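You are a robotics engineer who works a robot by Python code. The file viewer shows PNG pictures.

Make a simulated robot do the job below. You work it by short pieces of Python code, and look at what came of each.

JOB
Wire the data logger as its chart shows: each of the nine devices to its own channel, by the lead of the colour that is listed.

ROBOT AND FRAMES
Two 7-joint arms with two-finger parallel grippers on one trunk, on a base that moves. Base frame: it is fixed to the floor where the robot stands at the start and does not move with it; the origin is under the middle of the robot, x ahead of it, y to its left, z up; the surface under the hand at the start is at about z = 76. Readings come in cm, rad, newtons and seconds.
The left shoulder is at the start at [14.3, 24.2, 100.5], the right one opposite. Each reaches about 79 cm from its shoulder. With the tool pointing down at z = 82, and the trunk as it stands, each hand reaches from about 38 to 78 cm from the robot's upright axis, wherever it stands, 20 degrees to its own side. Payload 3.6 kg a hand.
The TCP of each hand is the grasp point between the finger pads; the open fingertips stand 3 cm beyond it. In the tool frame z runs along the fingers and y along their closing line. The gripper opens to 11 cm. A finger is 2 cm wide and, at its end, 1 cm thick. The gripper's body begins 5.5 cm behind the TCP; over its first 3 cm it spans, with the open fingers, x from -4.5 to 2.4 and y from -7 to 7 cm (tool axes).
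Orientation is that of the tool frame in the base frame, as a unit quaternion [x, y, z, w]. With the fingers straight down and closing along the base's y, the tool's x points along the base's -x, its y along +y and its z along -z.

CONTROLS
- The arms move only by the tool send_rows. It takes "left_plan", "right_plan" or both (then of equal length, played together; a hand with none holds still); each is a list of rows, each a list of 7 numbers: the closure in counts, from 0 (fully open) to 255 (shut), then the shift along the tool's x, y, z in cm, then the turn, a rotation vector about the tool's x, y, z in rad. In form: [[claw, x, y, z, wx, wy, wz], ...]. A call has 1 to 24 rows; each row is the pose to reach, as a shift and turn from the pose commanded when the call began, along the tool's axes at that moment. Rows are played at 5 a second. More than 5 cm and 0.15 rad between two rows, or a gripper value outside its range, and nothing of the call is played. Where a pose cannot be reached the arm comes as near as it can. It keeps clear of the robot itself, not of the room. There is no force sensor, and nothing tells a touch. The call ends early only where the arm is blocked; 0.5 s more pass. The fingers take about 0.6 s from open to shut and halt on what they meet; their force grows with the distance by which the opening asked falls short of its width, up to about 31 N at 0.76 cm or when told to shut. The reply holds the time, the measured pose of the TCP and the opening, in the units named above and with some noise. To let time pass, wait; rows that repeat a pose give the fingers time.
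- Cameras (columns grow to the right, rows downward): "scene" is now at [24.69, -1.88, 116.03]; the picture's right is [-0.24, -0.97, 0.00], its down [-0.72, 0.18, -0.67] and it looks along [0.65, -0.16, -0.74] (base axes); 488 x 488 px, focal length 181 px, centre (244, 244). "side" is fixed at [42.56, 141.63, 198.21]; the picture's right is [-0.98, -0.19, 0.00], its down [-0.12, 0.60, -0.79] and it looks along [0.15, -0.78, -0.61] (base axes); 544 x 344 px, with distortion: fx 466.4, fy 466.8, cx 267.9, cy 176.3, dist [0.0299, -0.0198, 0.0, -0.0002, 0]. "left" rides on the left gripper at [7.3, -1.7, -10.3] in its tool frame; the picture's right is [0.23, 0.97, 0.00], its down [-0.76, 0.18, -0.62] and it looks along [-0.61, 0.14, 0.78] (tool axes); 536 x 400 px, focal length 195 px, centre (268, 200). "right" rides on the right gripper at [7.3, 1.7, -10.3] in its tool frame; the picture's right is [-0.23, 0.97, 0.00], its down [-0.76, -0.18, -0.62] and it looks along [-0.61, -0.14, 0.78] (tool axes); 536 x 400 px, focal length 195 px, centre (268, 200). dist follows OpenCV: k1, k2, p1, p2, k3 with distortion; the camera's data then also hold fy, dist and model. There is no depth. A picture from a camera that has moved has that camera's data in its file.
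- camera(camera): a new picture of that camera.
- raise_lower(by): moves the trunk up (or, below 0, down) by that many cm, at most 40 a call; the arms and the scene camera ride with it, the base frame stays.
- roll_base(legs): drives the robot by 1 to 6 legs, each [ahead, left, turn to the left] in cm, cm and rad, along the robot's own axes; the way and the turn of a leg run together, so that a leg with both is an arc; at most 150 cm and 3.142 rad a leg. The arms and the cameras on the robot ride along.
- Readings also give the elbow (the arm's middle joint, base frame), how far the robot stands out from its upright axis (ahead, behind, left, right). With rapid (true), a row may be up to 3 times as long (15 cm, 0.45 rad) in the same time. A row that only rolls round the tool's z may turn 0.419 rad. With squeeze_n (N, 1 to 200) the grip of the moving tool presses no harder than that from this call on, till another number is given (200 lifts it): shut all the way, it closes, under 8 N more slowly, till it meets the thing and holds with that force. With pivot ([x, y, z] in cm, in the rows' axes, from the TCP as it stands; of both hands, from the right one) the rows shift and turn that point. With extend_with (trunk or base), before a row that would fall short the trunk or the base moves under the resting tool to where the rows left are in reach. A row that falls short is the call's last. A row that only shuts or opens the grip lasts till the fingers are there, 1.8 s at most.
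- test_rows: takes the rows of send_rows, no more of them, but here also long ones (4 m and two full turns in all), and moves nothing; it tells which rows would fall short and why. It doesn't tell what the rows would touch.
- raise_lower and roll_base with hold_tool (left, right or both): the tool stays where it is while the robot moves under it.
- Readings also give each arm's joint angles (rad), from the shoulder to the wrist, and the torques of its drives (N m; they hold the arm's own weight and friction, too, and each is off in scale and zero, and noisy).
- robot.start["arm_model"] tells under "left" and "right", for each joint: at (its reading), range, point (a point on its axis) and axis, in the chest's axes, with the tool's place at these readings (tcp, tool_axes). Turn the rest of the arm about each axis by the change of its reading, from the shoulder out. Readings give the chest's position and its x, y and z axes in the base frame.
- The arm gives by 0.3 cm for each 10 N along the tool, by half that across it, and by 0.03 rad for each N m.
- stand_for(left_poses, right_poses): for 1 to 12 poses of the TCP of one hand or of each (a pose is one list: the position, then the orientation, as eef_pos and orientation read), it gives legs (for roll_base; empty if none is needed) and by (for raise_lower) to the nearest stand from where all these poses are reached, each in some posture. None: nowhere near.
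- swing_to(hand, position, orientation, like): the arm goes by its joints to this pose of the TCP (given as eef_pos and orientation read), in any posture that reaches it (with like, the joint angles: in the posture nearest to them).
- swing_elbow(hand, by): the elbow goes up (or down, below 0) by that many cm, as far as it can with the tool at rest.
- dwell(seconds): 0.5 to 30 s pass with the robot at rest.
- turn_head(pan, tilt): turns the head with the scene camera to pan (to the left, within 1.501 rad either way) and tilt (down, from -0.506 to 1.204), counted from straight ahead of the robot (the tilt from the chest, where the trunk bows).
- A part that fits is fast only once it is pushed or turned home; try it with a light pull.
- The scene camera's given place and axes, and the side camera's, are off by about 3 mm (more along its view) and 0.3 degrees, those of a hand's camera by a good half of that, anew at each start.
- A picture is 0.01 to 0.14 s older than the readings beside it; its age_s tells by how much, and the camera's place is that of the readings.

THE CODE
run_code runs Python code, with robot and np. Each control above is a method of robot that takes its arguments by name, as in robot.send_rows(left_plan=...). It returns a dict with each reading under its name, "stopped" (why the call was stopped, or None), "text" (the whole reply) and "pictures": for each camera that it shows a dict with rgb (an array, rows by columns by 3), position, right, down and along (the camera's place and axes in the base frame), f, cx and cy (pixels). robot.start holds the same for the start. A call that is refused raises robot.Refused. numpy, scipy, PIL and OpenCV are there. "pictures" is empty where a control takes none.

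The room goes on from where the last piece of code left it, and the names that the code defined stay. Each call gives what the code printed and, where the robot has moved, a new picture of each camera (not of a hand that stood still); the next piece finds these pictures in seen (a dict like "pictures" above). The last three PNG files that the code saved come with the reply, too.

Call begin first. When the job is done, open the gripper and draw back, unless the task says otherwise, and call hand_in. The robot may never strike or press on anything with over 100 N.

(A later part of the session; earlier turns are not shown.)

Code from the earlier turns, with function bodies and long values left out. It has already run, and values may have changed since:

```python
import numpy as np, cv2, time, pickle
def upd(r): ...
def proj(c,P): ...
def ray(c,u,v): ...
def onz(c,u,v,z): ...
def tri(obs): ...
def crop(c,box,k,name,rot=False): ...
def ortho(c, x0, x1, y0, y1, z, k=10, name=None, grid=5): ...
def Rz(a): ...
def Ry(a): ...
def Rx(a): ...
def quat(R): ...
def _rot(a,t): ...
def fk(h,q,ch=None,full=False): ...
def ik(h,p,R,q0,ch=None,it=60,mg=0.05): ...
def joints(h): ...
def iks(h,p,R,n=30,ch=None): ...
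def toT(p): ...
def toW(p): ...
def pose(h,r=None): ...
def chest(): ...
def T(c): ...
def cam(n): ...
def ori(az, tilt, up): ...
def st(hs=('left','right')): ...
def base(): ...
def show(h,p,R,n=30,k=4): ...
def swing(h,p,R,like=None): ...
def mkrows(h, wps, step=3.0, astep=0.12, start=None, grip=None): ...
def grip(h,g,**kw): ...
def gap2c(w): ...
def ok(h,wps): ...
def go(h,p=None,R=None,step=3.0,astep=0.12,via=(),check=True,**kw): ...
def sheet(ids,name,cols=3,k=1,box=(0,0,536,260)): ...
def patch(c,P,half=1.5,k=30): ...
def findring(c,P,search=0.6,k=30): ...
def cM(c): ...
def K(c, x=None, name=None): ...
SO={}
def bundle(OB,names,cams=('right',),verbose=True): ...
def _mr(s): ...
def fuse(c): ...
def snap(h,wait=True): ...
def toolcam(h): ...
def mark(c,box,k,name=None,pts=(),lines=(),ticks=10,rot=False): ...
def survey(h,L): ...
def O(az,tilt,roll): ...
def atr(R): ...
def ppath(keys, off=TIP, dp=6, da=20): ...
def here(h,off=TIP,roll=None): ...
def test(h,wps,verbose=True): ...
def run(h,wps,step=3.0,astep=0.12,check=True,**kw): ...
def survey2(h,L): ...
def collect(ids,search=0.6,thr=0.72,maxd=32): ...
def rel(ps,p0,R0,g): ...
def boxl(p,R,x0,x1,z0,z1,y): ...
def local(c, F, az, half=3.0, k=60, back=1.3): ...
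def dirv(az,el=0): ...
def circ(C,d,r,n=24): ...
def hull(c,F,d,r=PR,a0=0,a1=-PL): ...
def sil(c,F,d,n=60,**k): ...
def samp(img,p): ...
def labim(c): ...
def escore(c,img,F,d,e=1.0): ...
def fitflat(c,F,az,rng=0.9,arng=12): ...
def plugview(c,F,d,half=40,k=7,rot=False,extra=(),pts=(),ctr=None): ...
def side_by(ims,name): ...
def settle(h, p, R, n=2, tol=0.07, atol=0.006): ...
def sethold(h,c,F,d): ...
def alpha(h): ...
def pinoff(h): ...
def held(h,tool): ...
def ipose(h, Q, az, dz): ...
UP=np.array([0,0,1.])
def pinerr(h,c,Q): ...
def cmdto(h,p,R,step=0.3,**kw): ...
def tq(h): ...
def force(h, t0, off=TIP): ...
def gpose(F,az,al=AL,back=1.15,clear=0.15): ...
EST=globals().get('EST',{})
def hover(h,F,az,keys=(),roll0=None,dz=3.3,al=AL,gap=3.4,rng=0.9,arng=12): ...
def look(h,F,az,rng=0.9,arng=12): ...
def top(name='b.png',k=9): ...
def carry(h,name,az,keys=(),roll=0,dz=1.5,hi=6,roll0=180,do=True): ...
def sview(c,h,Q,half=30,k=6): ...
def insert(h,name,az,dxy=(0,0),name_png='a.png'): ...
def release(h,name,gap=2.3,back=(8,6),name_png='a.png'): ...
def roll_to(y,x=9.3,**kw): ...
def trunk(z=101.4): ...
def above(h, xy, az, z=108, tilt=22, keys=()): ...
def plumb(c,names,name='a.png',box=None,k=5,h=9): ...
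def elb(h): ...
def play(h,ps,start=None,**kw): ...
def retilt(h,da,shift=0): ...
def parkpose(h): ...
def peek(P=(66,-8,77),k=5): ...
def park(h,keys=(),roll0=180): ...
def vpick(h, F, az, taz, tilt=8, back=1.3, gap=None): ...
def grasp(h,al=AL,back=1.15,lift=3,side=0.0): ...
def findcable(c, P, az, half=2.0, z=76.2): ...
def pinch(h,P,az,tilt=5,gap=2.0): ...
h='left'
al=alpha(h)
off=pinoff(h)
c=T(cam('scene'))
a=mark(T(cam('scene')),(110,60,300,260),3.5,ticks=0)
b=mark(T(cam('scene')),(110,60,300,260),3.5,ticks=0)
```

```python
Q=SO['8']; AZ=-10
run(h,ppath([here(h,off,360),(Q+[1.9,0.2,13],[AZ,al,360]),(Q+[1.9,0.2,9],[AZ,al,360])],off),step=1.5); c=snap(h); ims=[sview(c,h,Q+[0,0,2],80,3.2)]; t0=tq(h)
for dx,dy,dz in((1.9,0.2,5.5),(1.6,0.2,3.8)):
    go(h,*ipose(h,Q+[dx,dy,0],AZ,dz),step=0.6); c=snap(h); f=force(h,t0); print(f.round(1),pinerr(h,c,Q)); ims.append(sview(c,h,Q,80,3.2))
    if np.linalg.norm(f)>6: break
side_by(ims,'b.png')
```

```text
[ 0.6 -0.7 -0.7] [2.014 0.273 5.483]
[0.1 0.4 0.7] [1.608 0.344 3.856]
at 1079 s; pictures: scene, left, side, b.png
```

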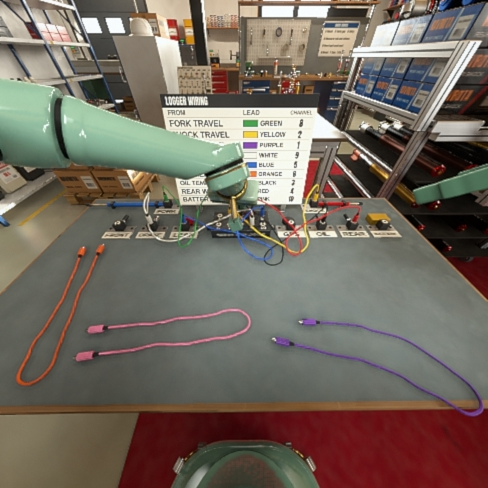

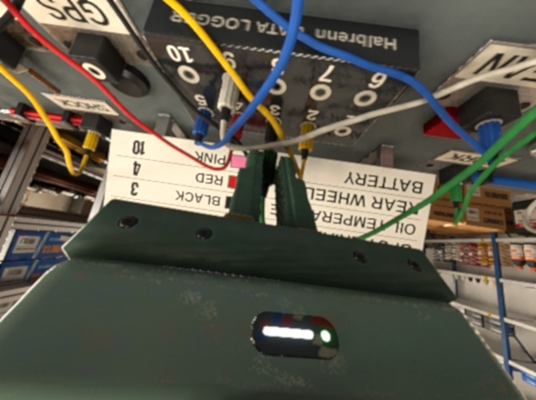

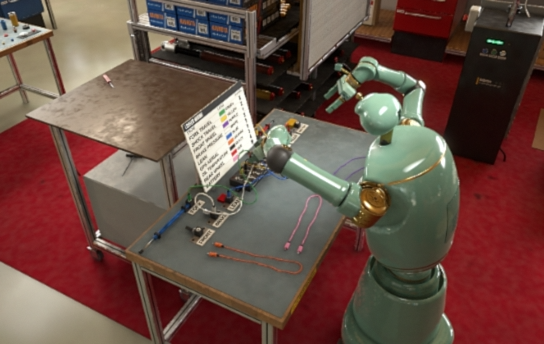

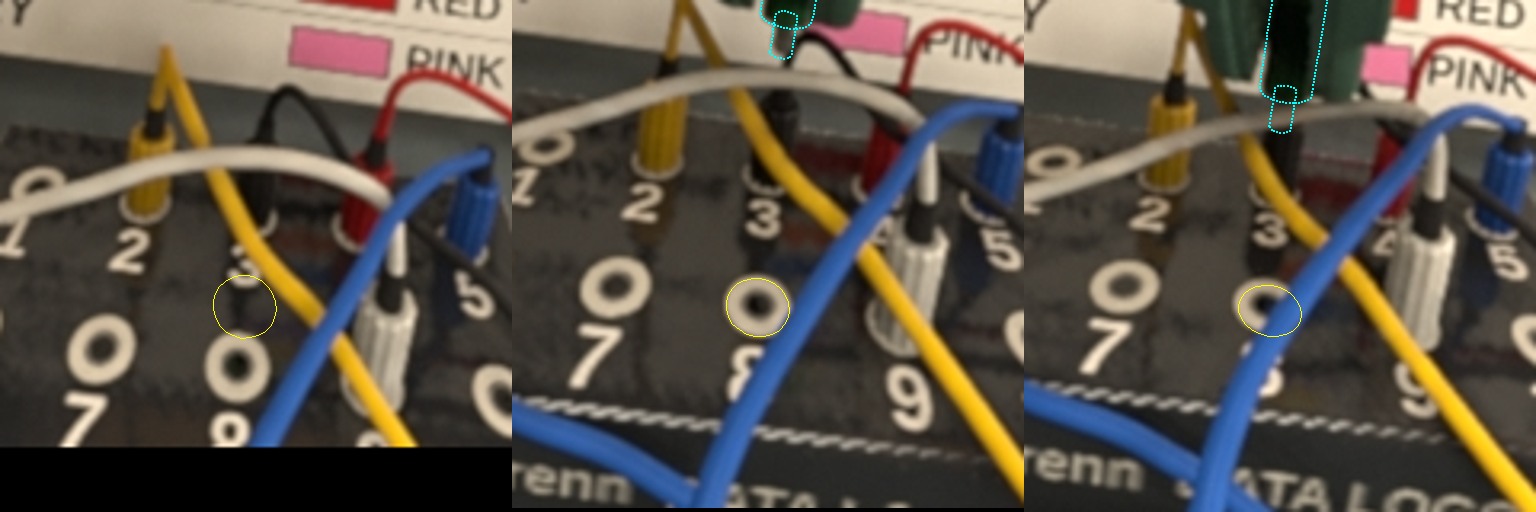

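```python
ims=[]
for dx,dy,dz in((1.2,0.1,2.0),(0,0,1.5)):
    go(h,*ipose(h,Q+[dx,dy,0],AZ,dz),step=0.4); c=snap(h); f=force(h,t0); print(f.round(1),pinerr(h,c,Q)); ims.append(sview(c,h,Q,60,5))
    if np.linalg.norm(f)>7: break
side_by(ims,'b.png')
```

```text
[0.7 0.6 0.8] [ 1.282 -0.032  1.989]
[ 1.4 -0.1  1.2] [ 0.067 -0.127  1.504]
at 1082 s; pictures: scene, left, side, b.png
```

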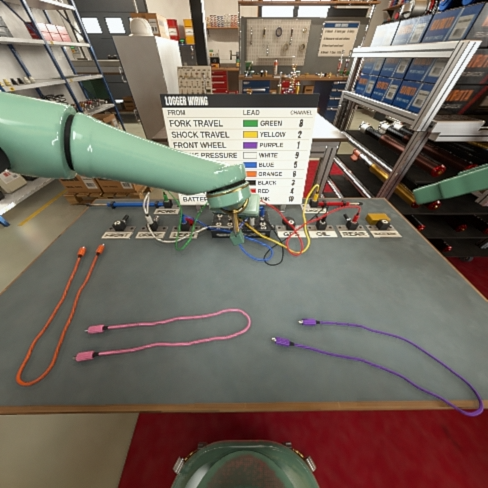

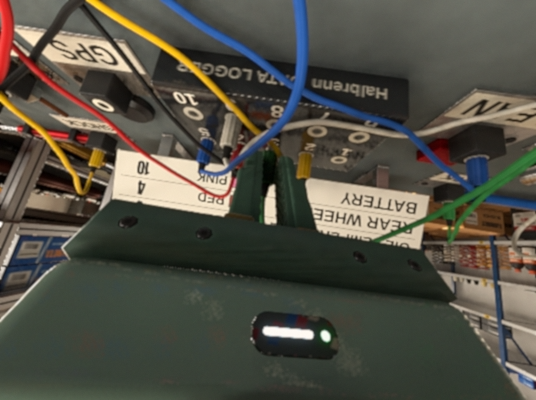

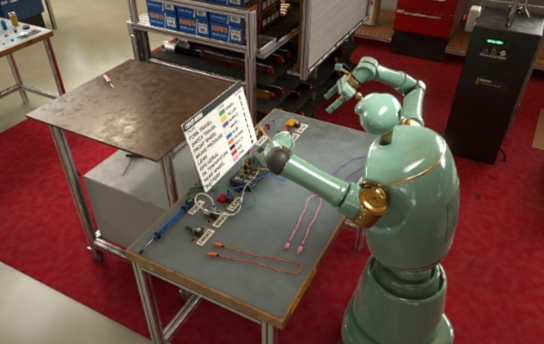

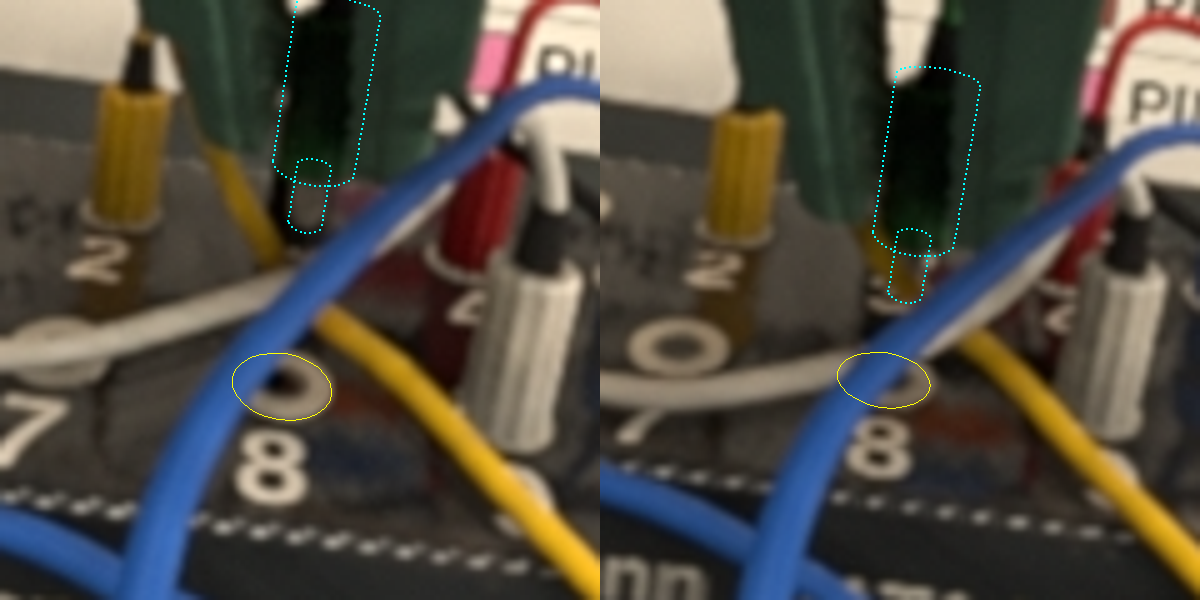

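```python
cl=c
run('right',ppath([here('right',roll=180),([70,-24,98],[50,45,180]),([77,-14,93],[75,52,180])])); cr=snap('right'); st()
a=plugview(cr,*held(h,cr['tools'][h]),half=45,k=9,extra=[circ(Q,UP,0.76)],ctr=Q+1.5*UP)
side_by([a],'b.png')
```

```text
left p [76.25  0.67 85.29] z [ 0.631 -0.112 -0.767] x [-0.756  0.131 -0.641] gap 1.19 elb [ 54.  28. 111.] q [ 2.34  0.2  -2.09  1.65 -2.25  1.1  -1.93]
right p [ 76.38 -16.33  94.76] z [ 0.204  0.76  -0.617] x [0.163 0.595 0.787] gap 10.94 elb [ 48. -45. 101.] q [ 1.95  0.79 -1.39  1.42 -1.33  1.26 -1.13]
at 1086 s; pictures: scene, right, side, b.png
```

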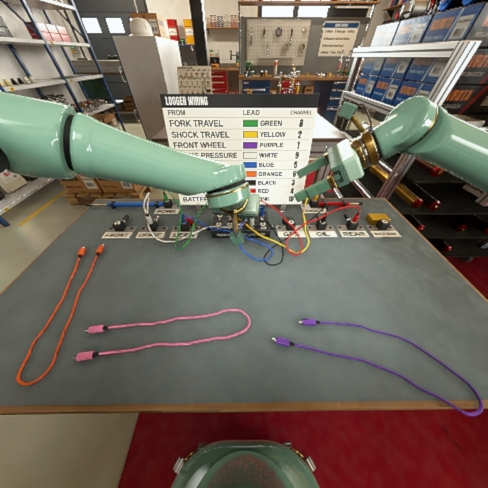

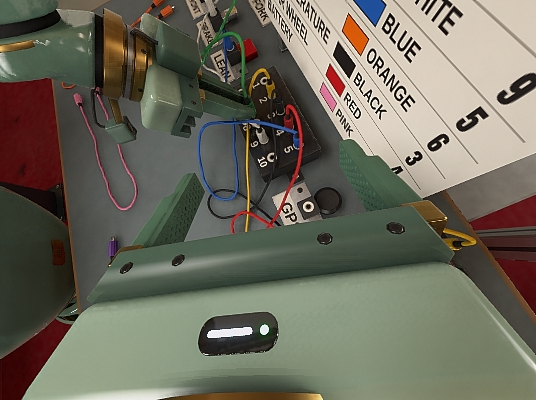

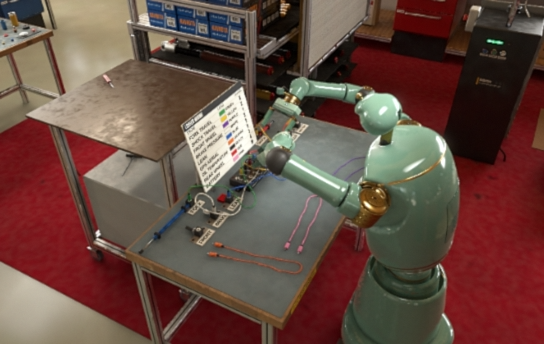

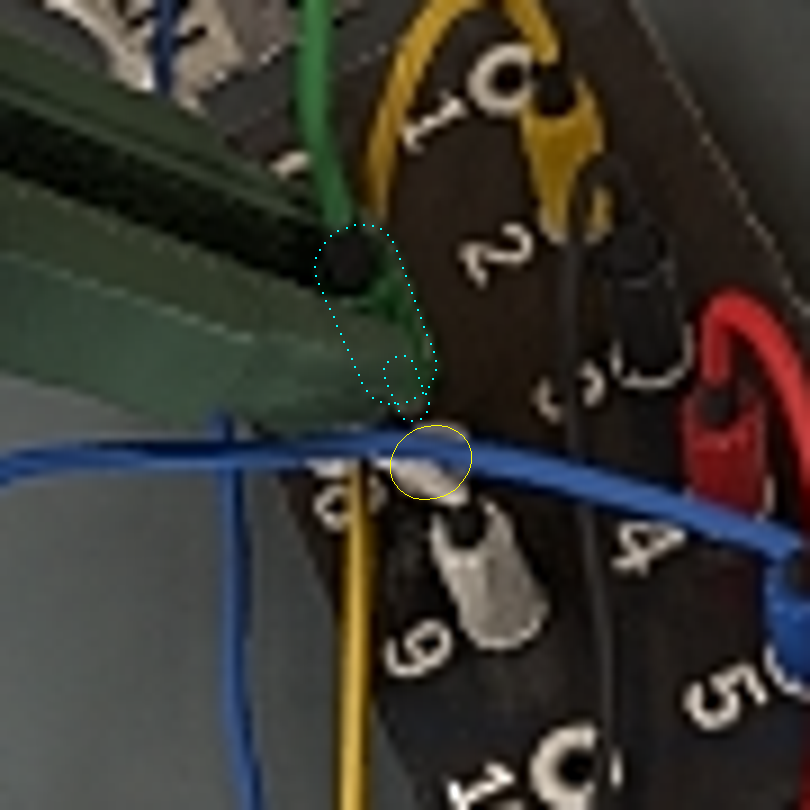

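```python
good=insert(h,'8',AZ)
cr=snap('right'); plugview(cr,*held(h,cr['tools'][h]),half=45,k=7,extra=[circ(Q,UP,0.76)],ctr=Q+1.5*UP).save('b.png')
```

```text
above [0.009 0.06  0.602] ring (array([-0.575,  0.372,  0.   ]), 0.37)
   0.0 [ 0.036 -0.006 -0.018] [-0.5  0.1  1. ]
   -0.4 [ 0.035  0.034 -0.201] [-0.7 -1.6  3. ]
   -0.8 [ 0.028  0.078 -0.369] [ 1.  -1.5  5.7]
   -1.2 [-0.016  0.017 -0.519] [-0.9 -1.   9.9]
   -1.6 [-0.008  0.004 -0.91 ] [ 0.7 -1.2 11.1]
   -1.9 [ 0.009 -0.08  -1.014] [-1.3 -0.2 15.7]
   -2.15 [ 0.014 -0.088 -0.998] [-1.5 -0.2 20.5]
pull [ 0.019 -0.005 -1.063] [ 2.9 -2.7 -3.7]
push [ 0.053 -0.005 -1.005] [ 0.4 -0.4 11. ]
seated
at 1103 s; pictures: scene, left, side, a.png, b.png
```

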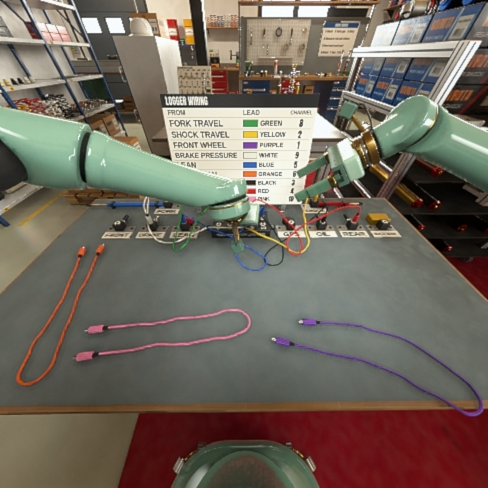

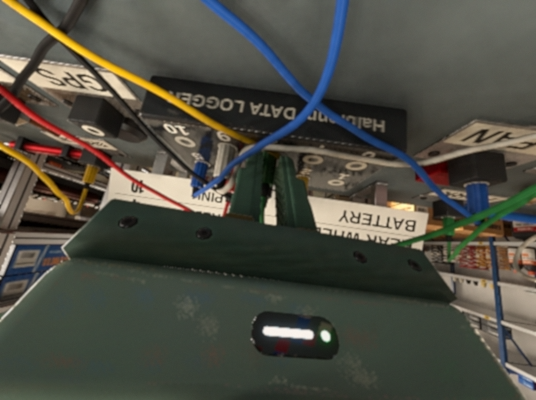

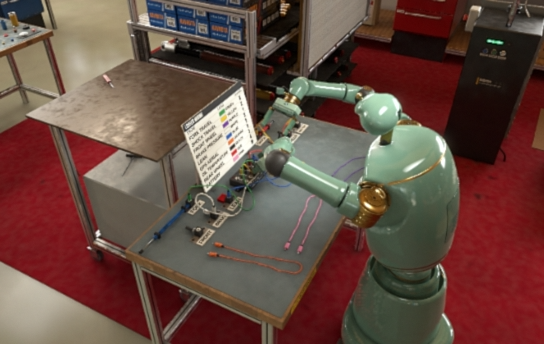

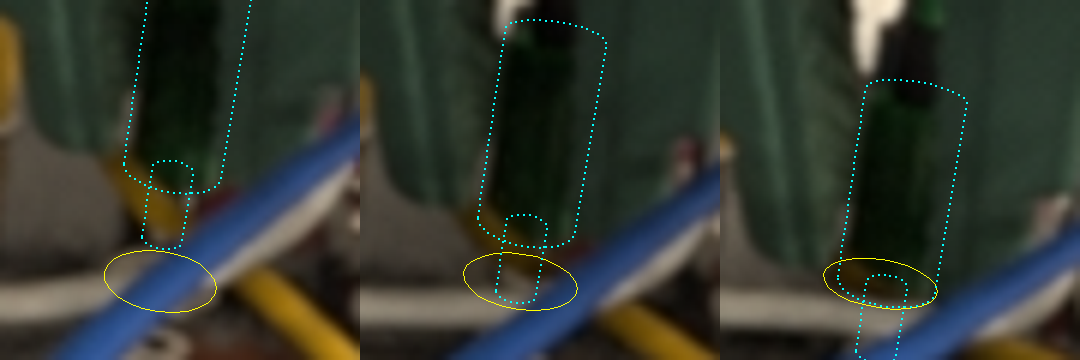

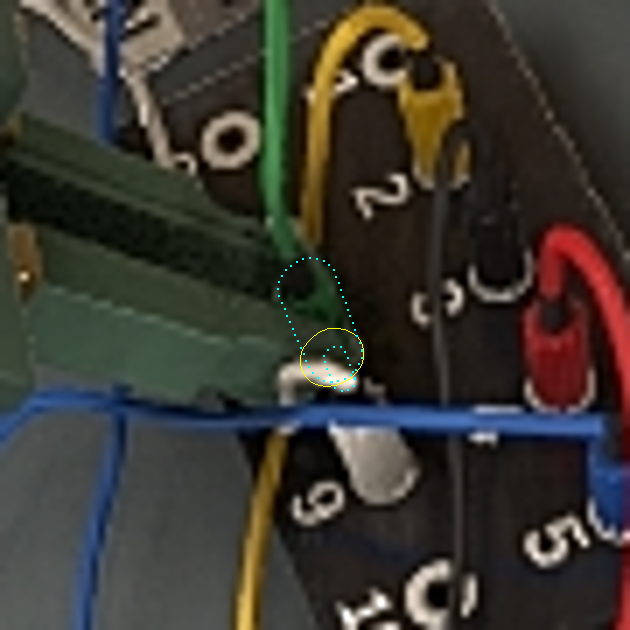

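```python
release(h,'8',gap=2.0,back=(2,11))
run(h,ppath([here(h,roll=360),([68,6,102],[AZ,40,360]),([64,14,102],[-25,40,180])])); park(h)
c=above('right',[79,2],30,z=109); plumb(c,['1','6','8','10','GPS'],'b.png',k=4.5)
```

```text
at 1121 s; pictures: scene, right, left, side, a.png, b.png
```

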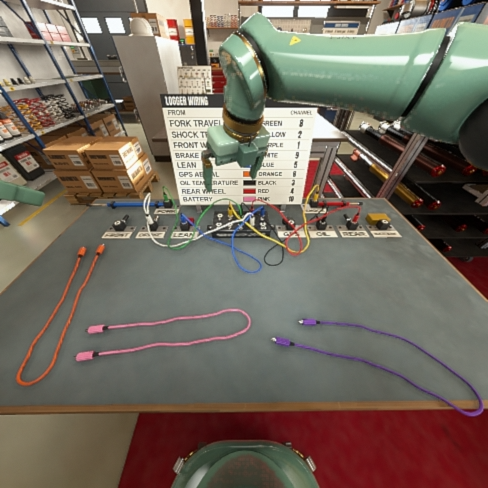

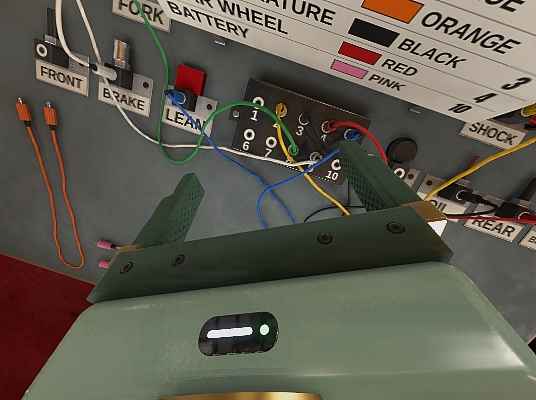

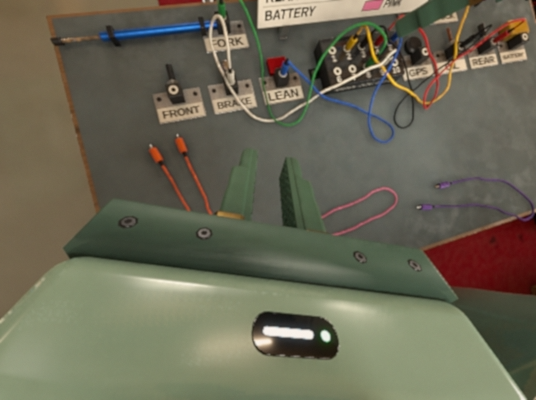

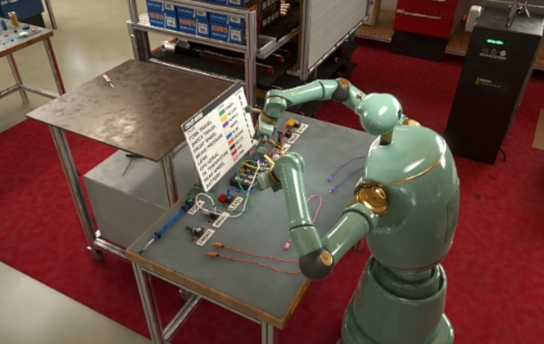

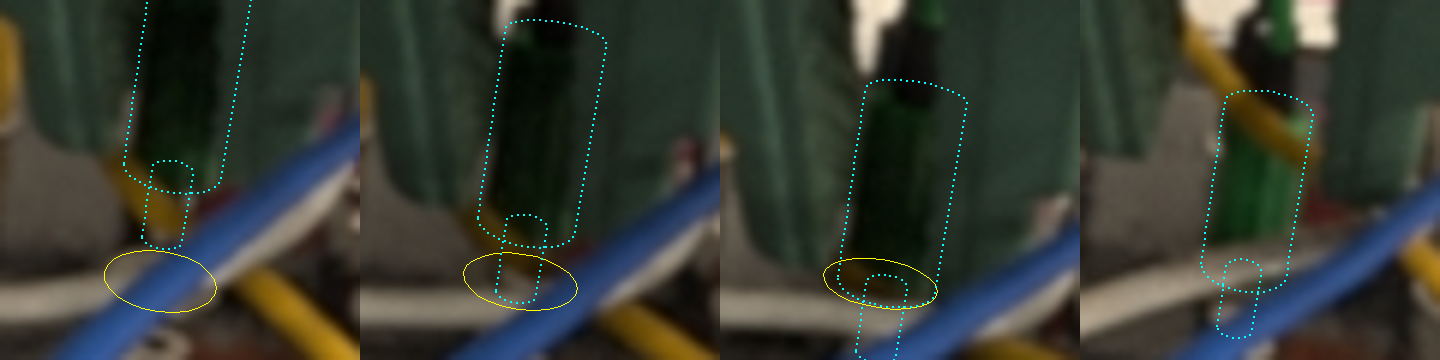

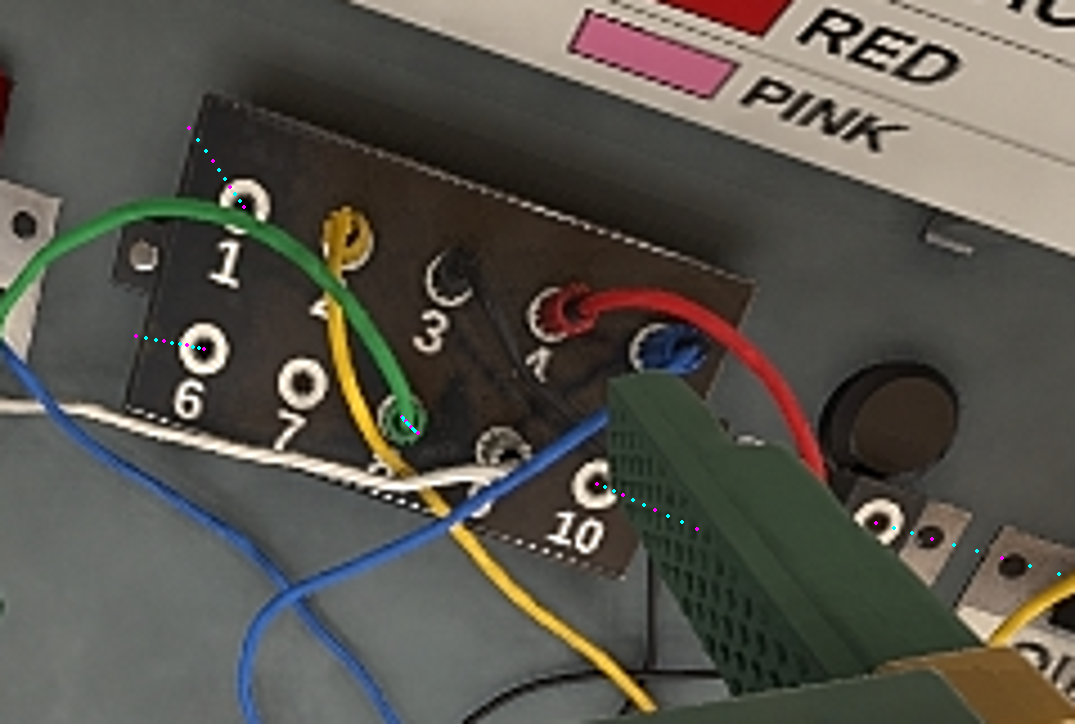

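```python
park('right',[([66,-8,102],[25,35,180])]); roll_to(-11); trunk(); top()
h='left'
c=hover(h,[72.4,40.95],7,keys=[([66,38,94],[7,48,180])],roll0=180,gap=3.0)
```

```text
base (array([  9.793, -11.695]), np.float64(-0.5876633973331202))
chest [ 22.259 -11.521 100.86 ]
plug [72.38  41.018 76.65 ] az 6.8 score 4.92
left p [69.04 40.44 82.13] z [ 0.759  0.094 -0.645] x [0.64  0.082 0.764] gap 3.07 elb [ 27.  44. 100.] q [ 1.78  1.6  -1.61  1.87 -2.36  0.73  0.54]
at 1131 s; pictures: scene, right, left, side, b.png, a.png
```

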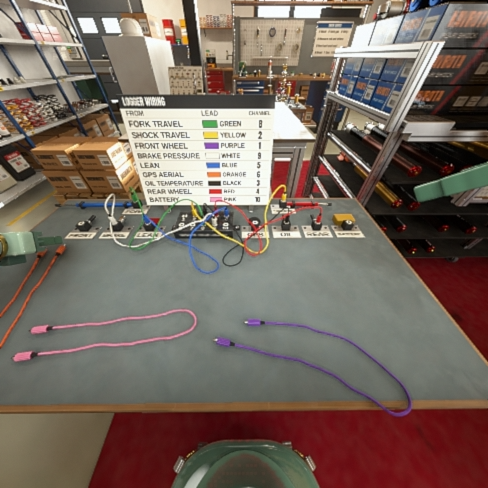

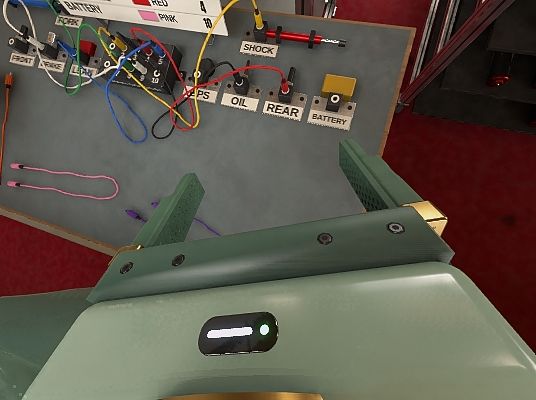

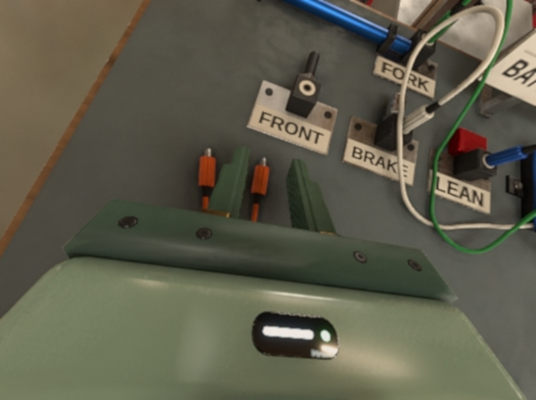

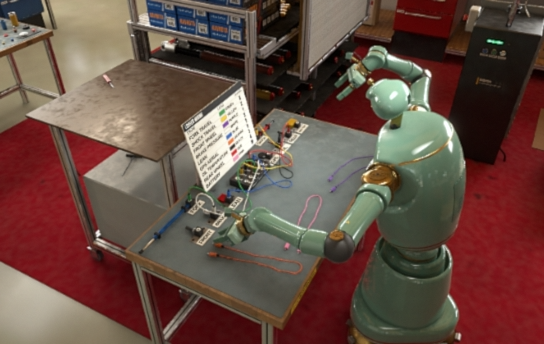

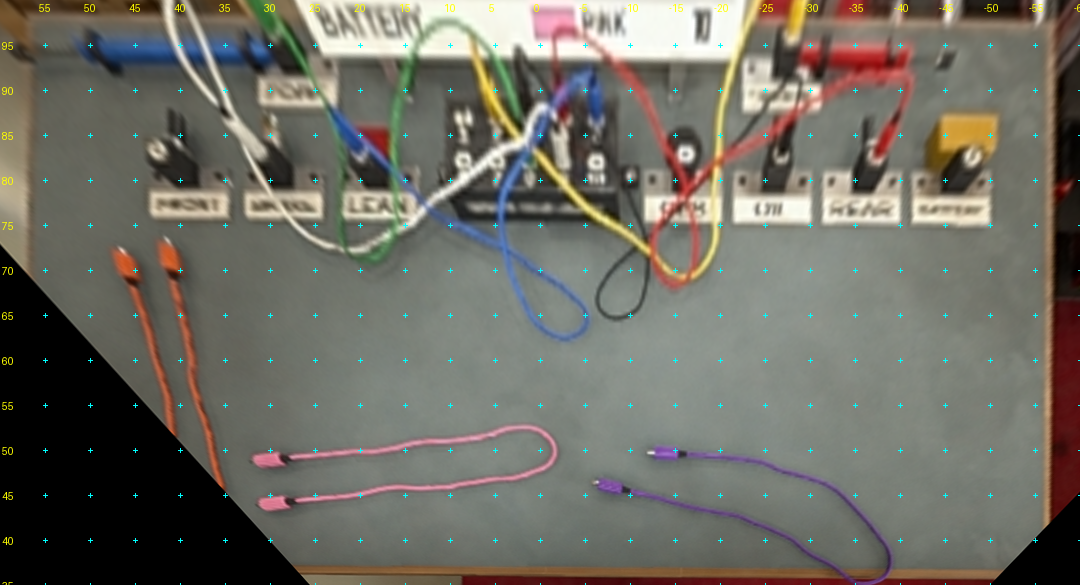

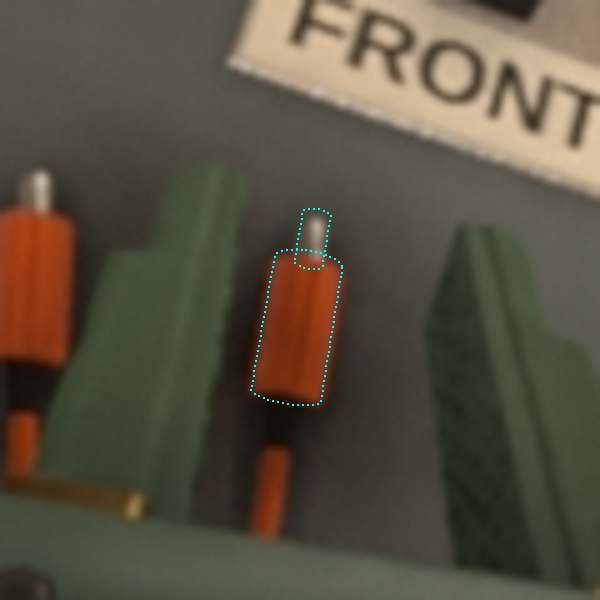

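```python
grasp(h); al=alpha(h); Q=SO['6']; AZ=-8
keys=[([71,38,92],[5,48,180]),([70,24,98],[-8,44,270]),([72,10,96],[AZ,al,360])]
if carry(h,'6',AZ,keys=keys,roll=360,dz=-2,hi=11,do=False):
    c=carry(h,'6',AZ,keys=keys,roll=360,dz=6,hi=11); ims=[sview(c,h,Q,80,3.2)]
    go(h,*ipose(h,Q,AZ,1.5),step=0.6); c=snap(h); ims.append(sview(c,h,Q,50,5)); side_by(ims,'b.png')
```

```text
refit [0.027 0.075 0.   ] -0.0 4.81
f [ 3.1  0.2 -1.3]
down [-0.103 -0.096 -0.066] f [ 1.2 -0.2 -0.6]
last fit [-0.089 -0.088  0.   ]
gap 1.16
hold [0.568 0.    4.047] alpha 39.7
left p [76.29  7.12 89.87] z [ 0.633 -0.092 -0.769] x [-0.761  0.11  -0.639] gap 1.16 elb [ 48.  33. 101.] q [ 1.96  0.8  -1.48  1.87 -2.53  1.5  -2.58]
pin [-0.013 -0.203  5.918]
at 1159 s; pictures: scene, left, side, a.png, b.png
```

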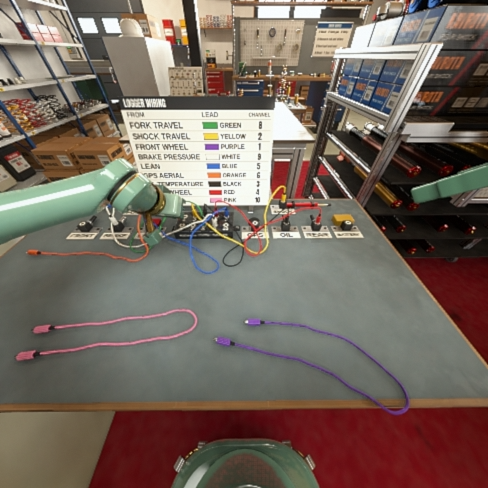

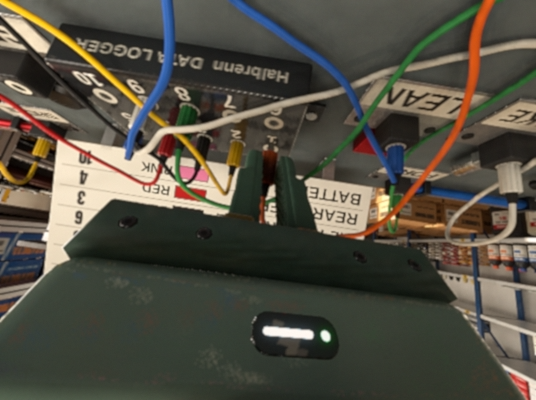

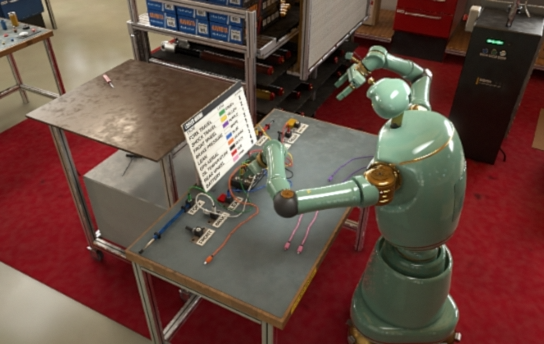

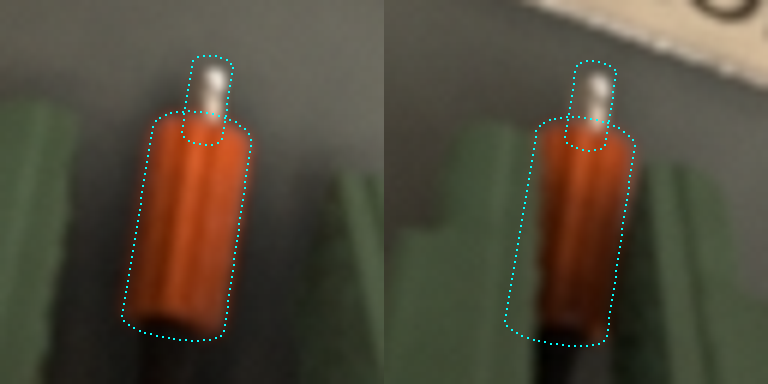

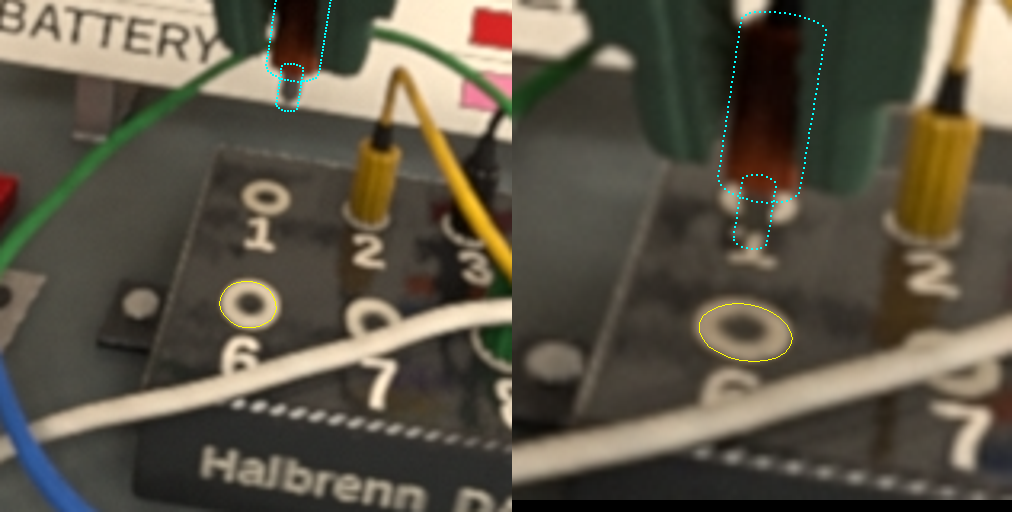

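```python
if insert(h,'6',AZ):
    release(h,'6',gap=2.4,back=(3,11))
    run(h,ppath([here(h,roll=360),([67,14,102],[AZ,40,360]),([62,18,102],[-25,40,180])])); park(h); roll_to(20); top()
```

```text
above [ 0.049 -0.075  0.586] ring (array([ 0.101, -0.026,  0.   ]), 0.89)
   0.0 [-0.081  0.068 -0.   ] [ 0.2  0.1 -0.1]
   -0.4 [-0.102  0.042 -0.214] [0.1 0.4 1.4]
   -0.8 [-0.096  0.038 -0.45 ] [ 2.1 -0.3  3.9]
   -1.2 [-0.054 -0.028 -0.595] [ 2.4 -0.4  8.1]
   -1.6 [-0.021 -0.    -1.007] [ 3.4 -2.6  7.6]
   -1.9 [-0.033 -0.031 -1.011] [ 3.4 -3.  12.3]
   -2.15 [-0.082 -0.031 -1.021] [ 3.2 -2.7 15.2]
pull [-0.153  0.006 -1.035] [ 0.2  0.4 -8.1]
push [-0.068  0.017 -1.056] [-1.  -0.5  7.3]
seated
base (array([ 8.63 , 19.905]), np.float64(-0.8741422948985331))
at 1193 s; pictures: scene, right, left, side, a.png, b.png
```

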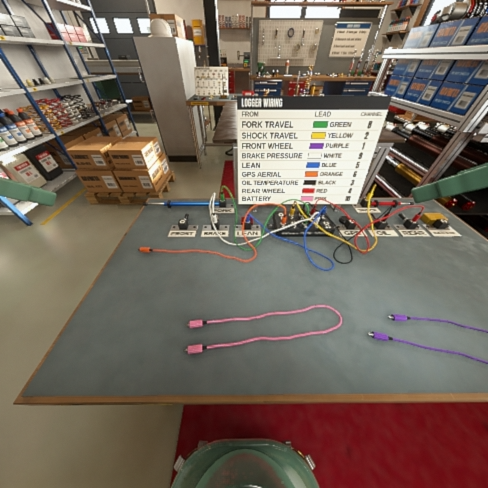

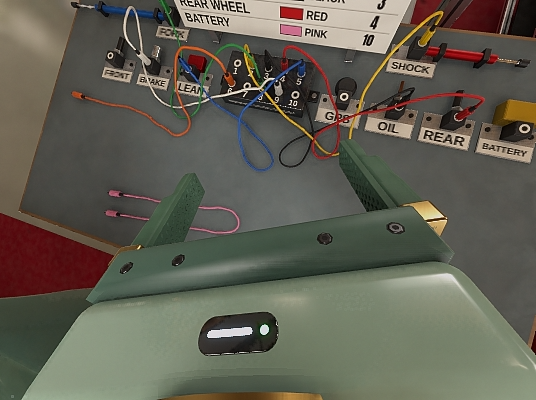

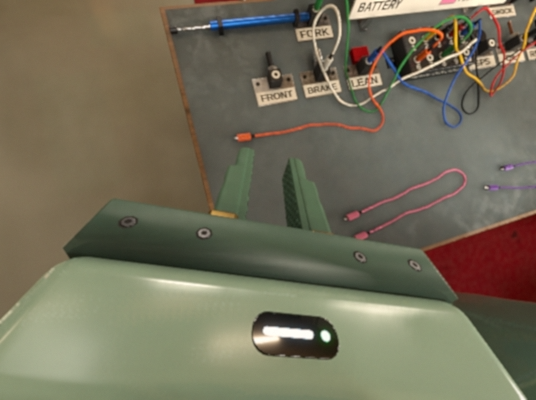

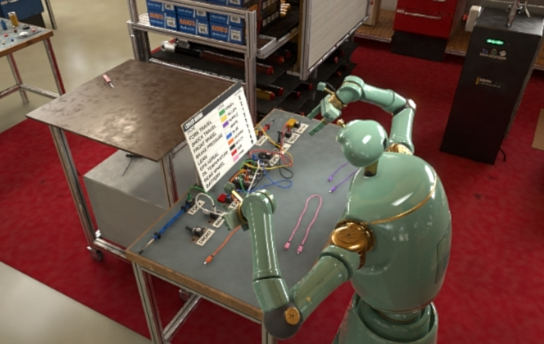

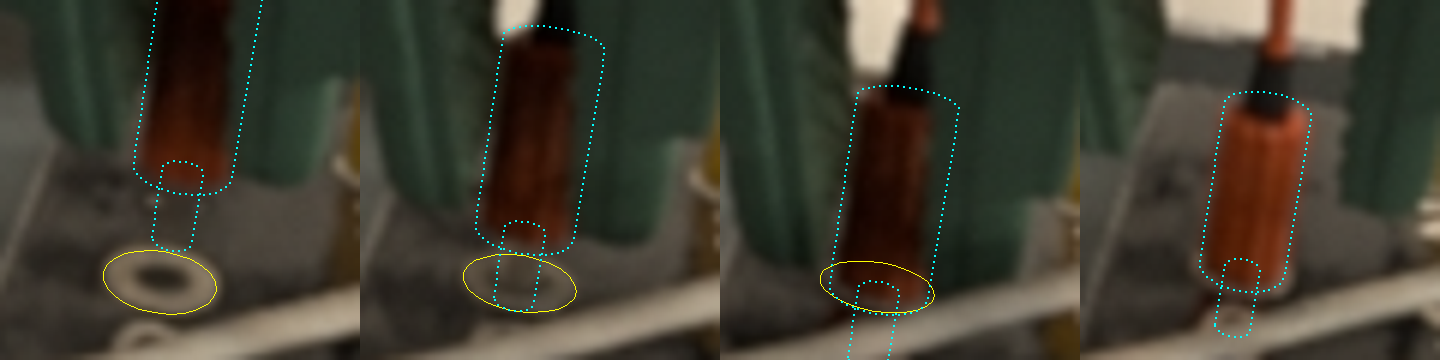

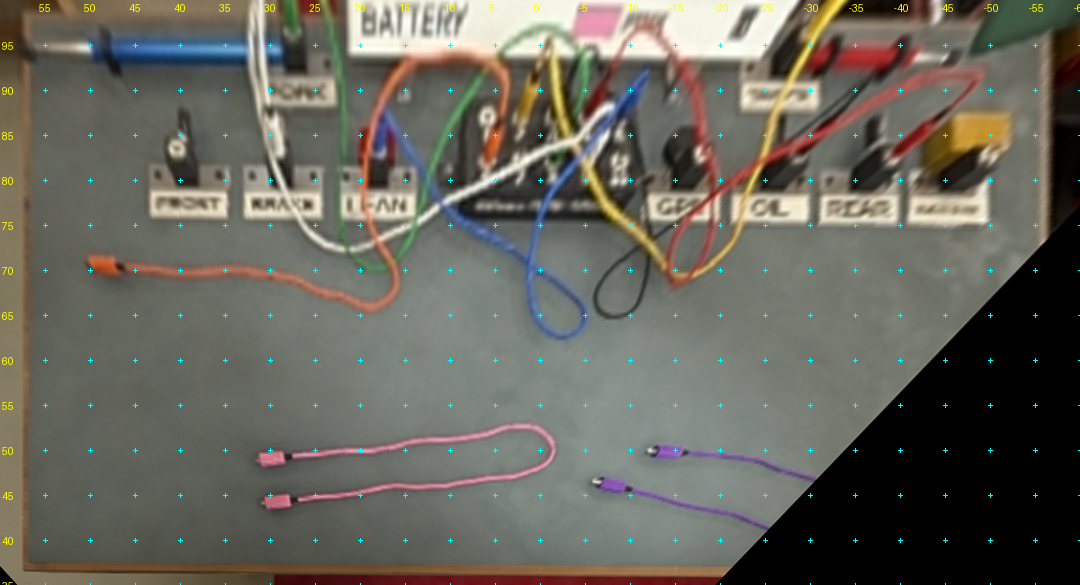

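```python
roll_to(42); trunk(); h='right'
c=hover(h,[70.8,49.9],82,keys=[([66,40,96],[75,48,180])],roll0=180,gap=3.0)
```

```text
base (array([ 9.811, 42.439]), np.float64(-0.3584802792807906))
chest [ 22.912  43.402 101.03 ]
plug [70.313 49.726 76.65 ] az 85.9 score 5.56
right p [70.24 46.36 82.49] z [ 0.106  0.76  -0.641] x [0.092 0.634 0.767] gap 3.06 elb [52.  6. 95.] q [ 1.76  0.48 -1.51  1.61 -1.58  0.85 -0.7 ]
at 1202 s; pictures: scene, right, left, side, a.png
```

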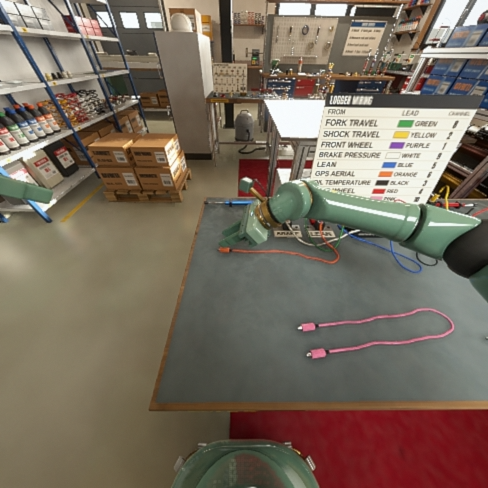

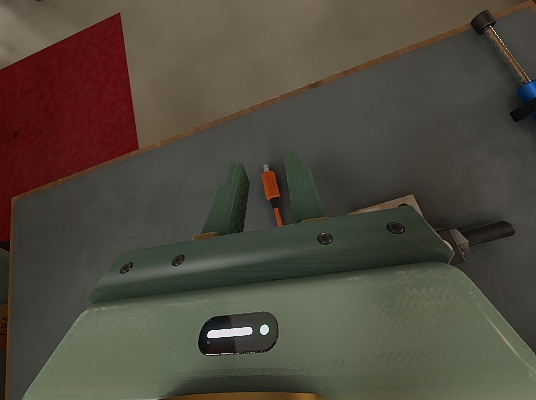

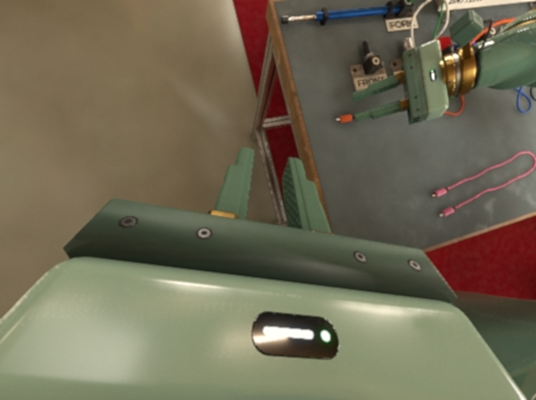

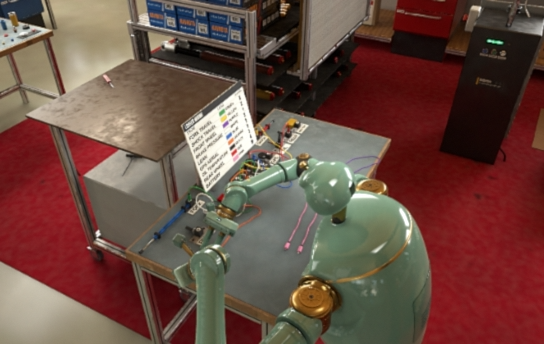

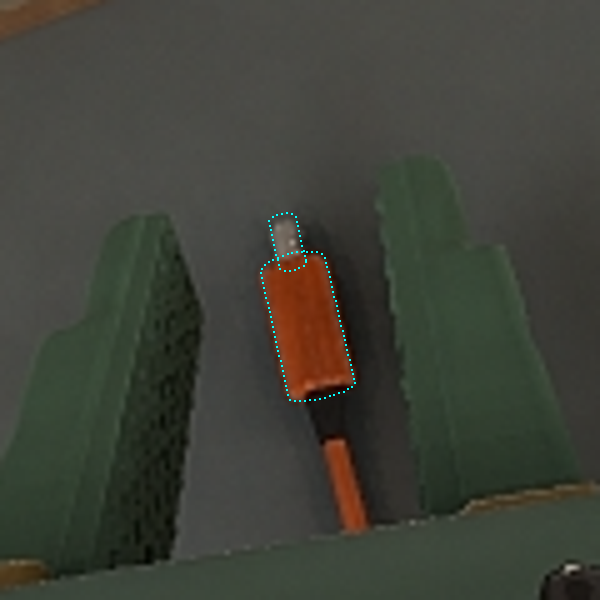

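```python
import ast
src={}
for f in ['lib.py']+['lib%d.py'%i for i in range(2,22)]:
    s=open(f).read()
    try:
        t=ast.parse(s)
    except Exception as e:
        print(f,e);continue
    for nd in t.body:
        if isinstance(nd,ast.FunctionDef):
            src[nd.name]=(f,ast.get_source_segment(s,nd))
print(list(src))
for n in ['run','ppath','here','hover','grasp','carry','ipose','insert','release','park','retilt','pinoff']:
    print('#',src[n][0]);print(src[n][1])
```

```text
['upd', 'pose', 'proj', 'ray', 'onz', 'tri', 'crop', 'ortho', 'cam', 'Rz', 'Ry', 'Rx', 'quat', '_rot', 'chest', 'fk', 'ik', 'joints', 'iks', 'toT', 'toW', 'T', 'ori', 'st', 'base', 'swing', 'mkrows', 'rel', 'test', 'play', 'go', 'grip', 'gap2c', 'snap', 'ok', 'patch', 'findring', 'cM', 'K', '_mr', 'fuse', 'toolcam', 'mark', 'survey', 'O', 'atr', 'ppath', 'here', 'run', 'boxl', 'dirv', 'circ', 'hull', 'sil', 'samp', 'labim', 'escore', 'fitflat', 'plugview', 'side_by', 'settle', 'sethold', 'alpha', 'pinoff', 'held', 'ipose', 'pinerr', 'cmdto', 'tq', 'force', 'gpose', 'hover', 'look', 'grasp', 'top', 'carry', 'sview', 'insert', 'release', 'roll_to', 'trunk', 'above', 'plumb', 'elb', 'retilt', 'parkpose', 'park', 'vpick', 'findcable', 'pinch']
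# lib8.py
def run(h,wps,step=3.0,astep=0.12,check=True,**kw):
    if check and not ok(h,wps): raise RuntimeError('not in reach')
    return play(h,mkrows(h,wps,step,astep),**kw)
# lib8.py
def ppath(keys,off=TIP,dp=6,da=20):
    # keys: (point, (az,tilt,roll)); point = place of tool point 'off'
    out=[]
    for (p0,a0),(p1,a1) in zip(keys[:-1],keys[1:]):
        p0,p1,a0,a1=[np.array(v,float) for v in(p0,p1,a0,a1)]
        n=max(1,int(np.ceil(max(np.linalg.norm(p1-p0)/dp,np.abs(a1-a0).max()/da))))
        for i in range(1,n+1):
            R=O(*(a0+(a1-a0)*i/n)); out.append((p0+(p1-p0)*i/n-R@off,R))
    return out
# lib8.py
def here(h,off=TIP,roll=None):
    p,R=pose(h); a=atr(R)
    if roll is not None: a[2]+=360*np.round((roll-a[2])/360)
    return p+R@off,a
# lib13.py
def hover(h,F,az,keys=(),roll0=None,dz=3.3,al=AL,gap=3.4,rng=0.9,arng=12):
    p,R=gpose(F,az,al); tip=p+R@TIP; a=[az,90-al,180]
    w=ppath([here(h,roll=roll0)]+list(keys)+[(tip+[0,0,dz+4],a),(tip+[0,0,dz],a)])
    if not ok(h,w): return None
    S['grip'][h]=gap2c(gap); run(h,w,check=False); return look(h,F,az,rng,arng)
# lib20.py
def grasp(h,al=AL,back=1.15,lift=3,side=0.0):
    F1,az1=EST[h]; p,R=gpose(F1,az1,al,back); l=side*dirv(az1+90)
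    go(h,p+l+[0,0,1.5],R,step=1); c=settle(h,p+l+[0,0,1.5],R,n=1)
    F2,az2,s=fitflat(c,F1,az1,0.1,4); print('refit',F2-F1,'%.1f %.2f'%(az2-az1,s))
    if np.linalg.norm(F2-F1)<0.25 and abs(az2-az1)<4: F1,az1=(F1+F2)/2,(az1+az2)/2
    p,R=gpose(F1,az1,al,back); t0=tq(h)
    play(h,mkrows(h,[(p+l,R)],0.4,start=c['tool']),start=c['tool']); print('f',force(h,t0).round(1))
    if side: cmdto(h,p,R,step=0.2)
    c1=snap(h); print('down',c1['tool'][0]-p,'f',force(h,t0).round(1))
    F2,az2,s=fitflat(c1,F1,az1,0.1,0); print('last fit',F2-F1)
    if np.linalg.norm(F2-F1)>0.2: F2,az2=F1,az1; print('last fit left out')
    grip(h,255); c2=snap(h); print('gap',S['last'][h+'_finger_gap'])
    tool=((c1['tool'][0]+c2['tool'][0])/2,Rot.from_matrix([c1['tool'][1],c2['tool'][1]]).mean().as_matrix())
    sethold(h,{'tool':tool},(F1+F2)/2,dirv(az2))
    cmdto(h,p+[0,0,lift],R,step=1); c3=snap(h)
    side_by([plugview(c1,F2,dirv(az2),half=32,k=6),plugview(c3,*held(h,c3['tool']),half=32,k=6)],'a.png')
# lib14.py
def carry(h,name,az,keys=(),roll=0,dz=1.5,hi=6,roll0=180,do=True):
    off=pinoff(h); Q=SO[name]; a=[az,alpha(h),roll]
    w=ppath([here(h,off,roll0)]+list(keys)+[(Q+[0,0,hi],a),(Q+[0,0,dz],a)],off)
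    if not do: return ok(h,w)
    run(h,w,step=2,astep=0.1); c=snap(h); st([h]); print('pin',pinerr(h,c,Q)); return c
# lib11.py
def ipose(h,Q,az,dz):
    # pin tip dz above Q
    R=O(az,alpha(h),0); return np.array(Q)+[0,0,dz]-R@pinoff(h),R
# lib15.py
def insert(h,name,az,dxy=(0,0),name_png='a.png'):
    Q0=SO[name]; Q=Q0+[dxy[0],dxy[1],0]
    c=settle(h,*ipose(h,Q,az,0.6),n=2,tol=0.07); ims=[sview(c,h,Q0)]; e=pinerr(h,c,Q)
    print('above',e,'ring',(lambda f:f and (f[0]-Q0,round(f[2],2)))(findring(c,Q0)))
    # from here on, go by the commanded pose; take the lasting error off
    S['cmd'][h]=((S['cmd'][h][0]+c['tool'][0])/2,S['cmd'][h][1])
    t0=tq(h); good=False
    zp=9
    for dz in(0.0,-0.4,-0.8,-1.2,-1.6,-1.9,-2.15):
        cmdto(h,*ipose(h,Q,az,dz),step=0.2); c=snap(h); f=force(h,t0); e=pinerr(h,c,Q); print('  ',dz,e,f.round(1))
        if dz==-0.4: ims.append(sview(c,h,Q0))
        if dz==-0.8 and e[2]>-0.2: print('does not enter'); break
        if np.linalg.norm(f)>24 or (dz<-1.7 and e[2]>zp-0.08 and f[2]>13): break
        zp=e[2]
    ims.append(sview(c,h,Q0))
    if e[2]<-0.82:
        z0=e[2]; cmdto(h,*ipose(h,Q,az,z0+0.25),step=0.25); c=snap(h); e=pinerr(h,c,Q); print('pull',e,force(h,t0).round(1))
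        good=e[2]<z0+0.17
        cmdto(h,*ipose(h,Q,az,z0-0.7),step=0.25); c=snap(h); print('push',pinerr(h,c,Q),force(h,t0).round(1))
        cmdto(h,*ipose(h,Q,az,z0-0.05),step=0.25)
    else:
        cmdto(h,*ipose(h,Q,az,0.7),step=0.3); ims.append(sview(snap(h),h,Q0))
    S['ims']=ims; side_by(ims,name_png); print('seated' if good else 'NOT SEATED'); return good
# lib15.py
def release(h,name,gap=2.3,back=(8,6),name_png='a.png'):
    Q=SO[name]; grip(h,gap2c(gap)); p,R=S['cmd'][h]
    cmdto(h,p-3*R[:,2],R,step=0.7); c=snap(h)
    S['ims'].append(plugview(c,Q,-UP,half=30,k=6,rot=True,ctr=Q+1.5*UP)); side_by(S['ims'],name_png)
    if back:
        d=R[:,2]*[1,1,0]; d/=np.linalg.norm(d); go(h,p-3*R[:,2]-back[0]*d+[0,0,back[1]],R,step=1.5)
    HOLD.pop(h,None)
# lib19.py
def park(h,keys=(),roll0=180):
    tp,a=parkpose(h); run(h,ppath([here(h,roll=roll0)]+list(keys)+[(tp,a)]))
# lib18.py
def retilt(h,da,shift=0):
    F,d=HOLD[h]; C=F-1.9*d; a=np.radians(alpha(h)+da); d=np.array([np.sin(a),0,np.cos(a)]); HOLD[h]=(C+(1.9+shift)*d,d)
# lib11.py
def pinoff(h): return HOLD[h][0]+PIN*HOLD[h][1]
at 1202 s; pictures: none, as the robot has not moved
```

```python
h='right'; print(EST[h],base()); st(); grasp(h); top()
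```

```text
(array([70.313, 49.726, 76.65 ]), np.float64(85.88945261731043)) (array([ 9.807, 42.417]), np.float64(-0.3584802792807906))
left p [ 57.9   73.36 103.11] z [ 0.61  -0.279 -0.741] x [ 0.673 -0.31   0.671] gap 2.46 elb [ 31.  97. 102.] q [ 1.91  1.43 -0.8   2.31 -1.97  1.77 -0.04]
right p [70.24 46.36 82.49] z [ 0.106  0.76  -0.641] x [0.092 0.634 0.767] gap 3.06 elb [52.  6. 95.] q [ 1.76  0.48 -1.51  1.61 -1.58  0.85 -0.7 ]
refit [ 0.021 -0.085  0.   ] 1.1 4.89
f [-0.4 -0.5  0.2]
down [-0.106  0.109  0.044] f [ 0.  -0.9 -0.2]
last fit [-0.004  0.045  0.   ]
gap 1.16
hold [0.427 0.    4.015] alpha 39.7
at 1210 s; pictures: scene, right, side, a.png, b.png
```

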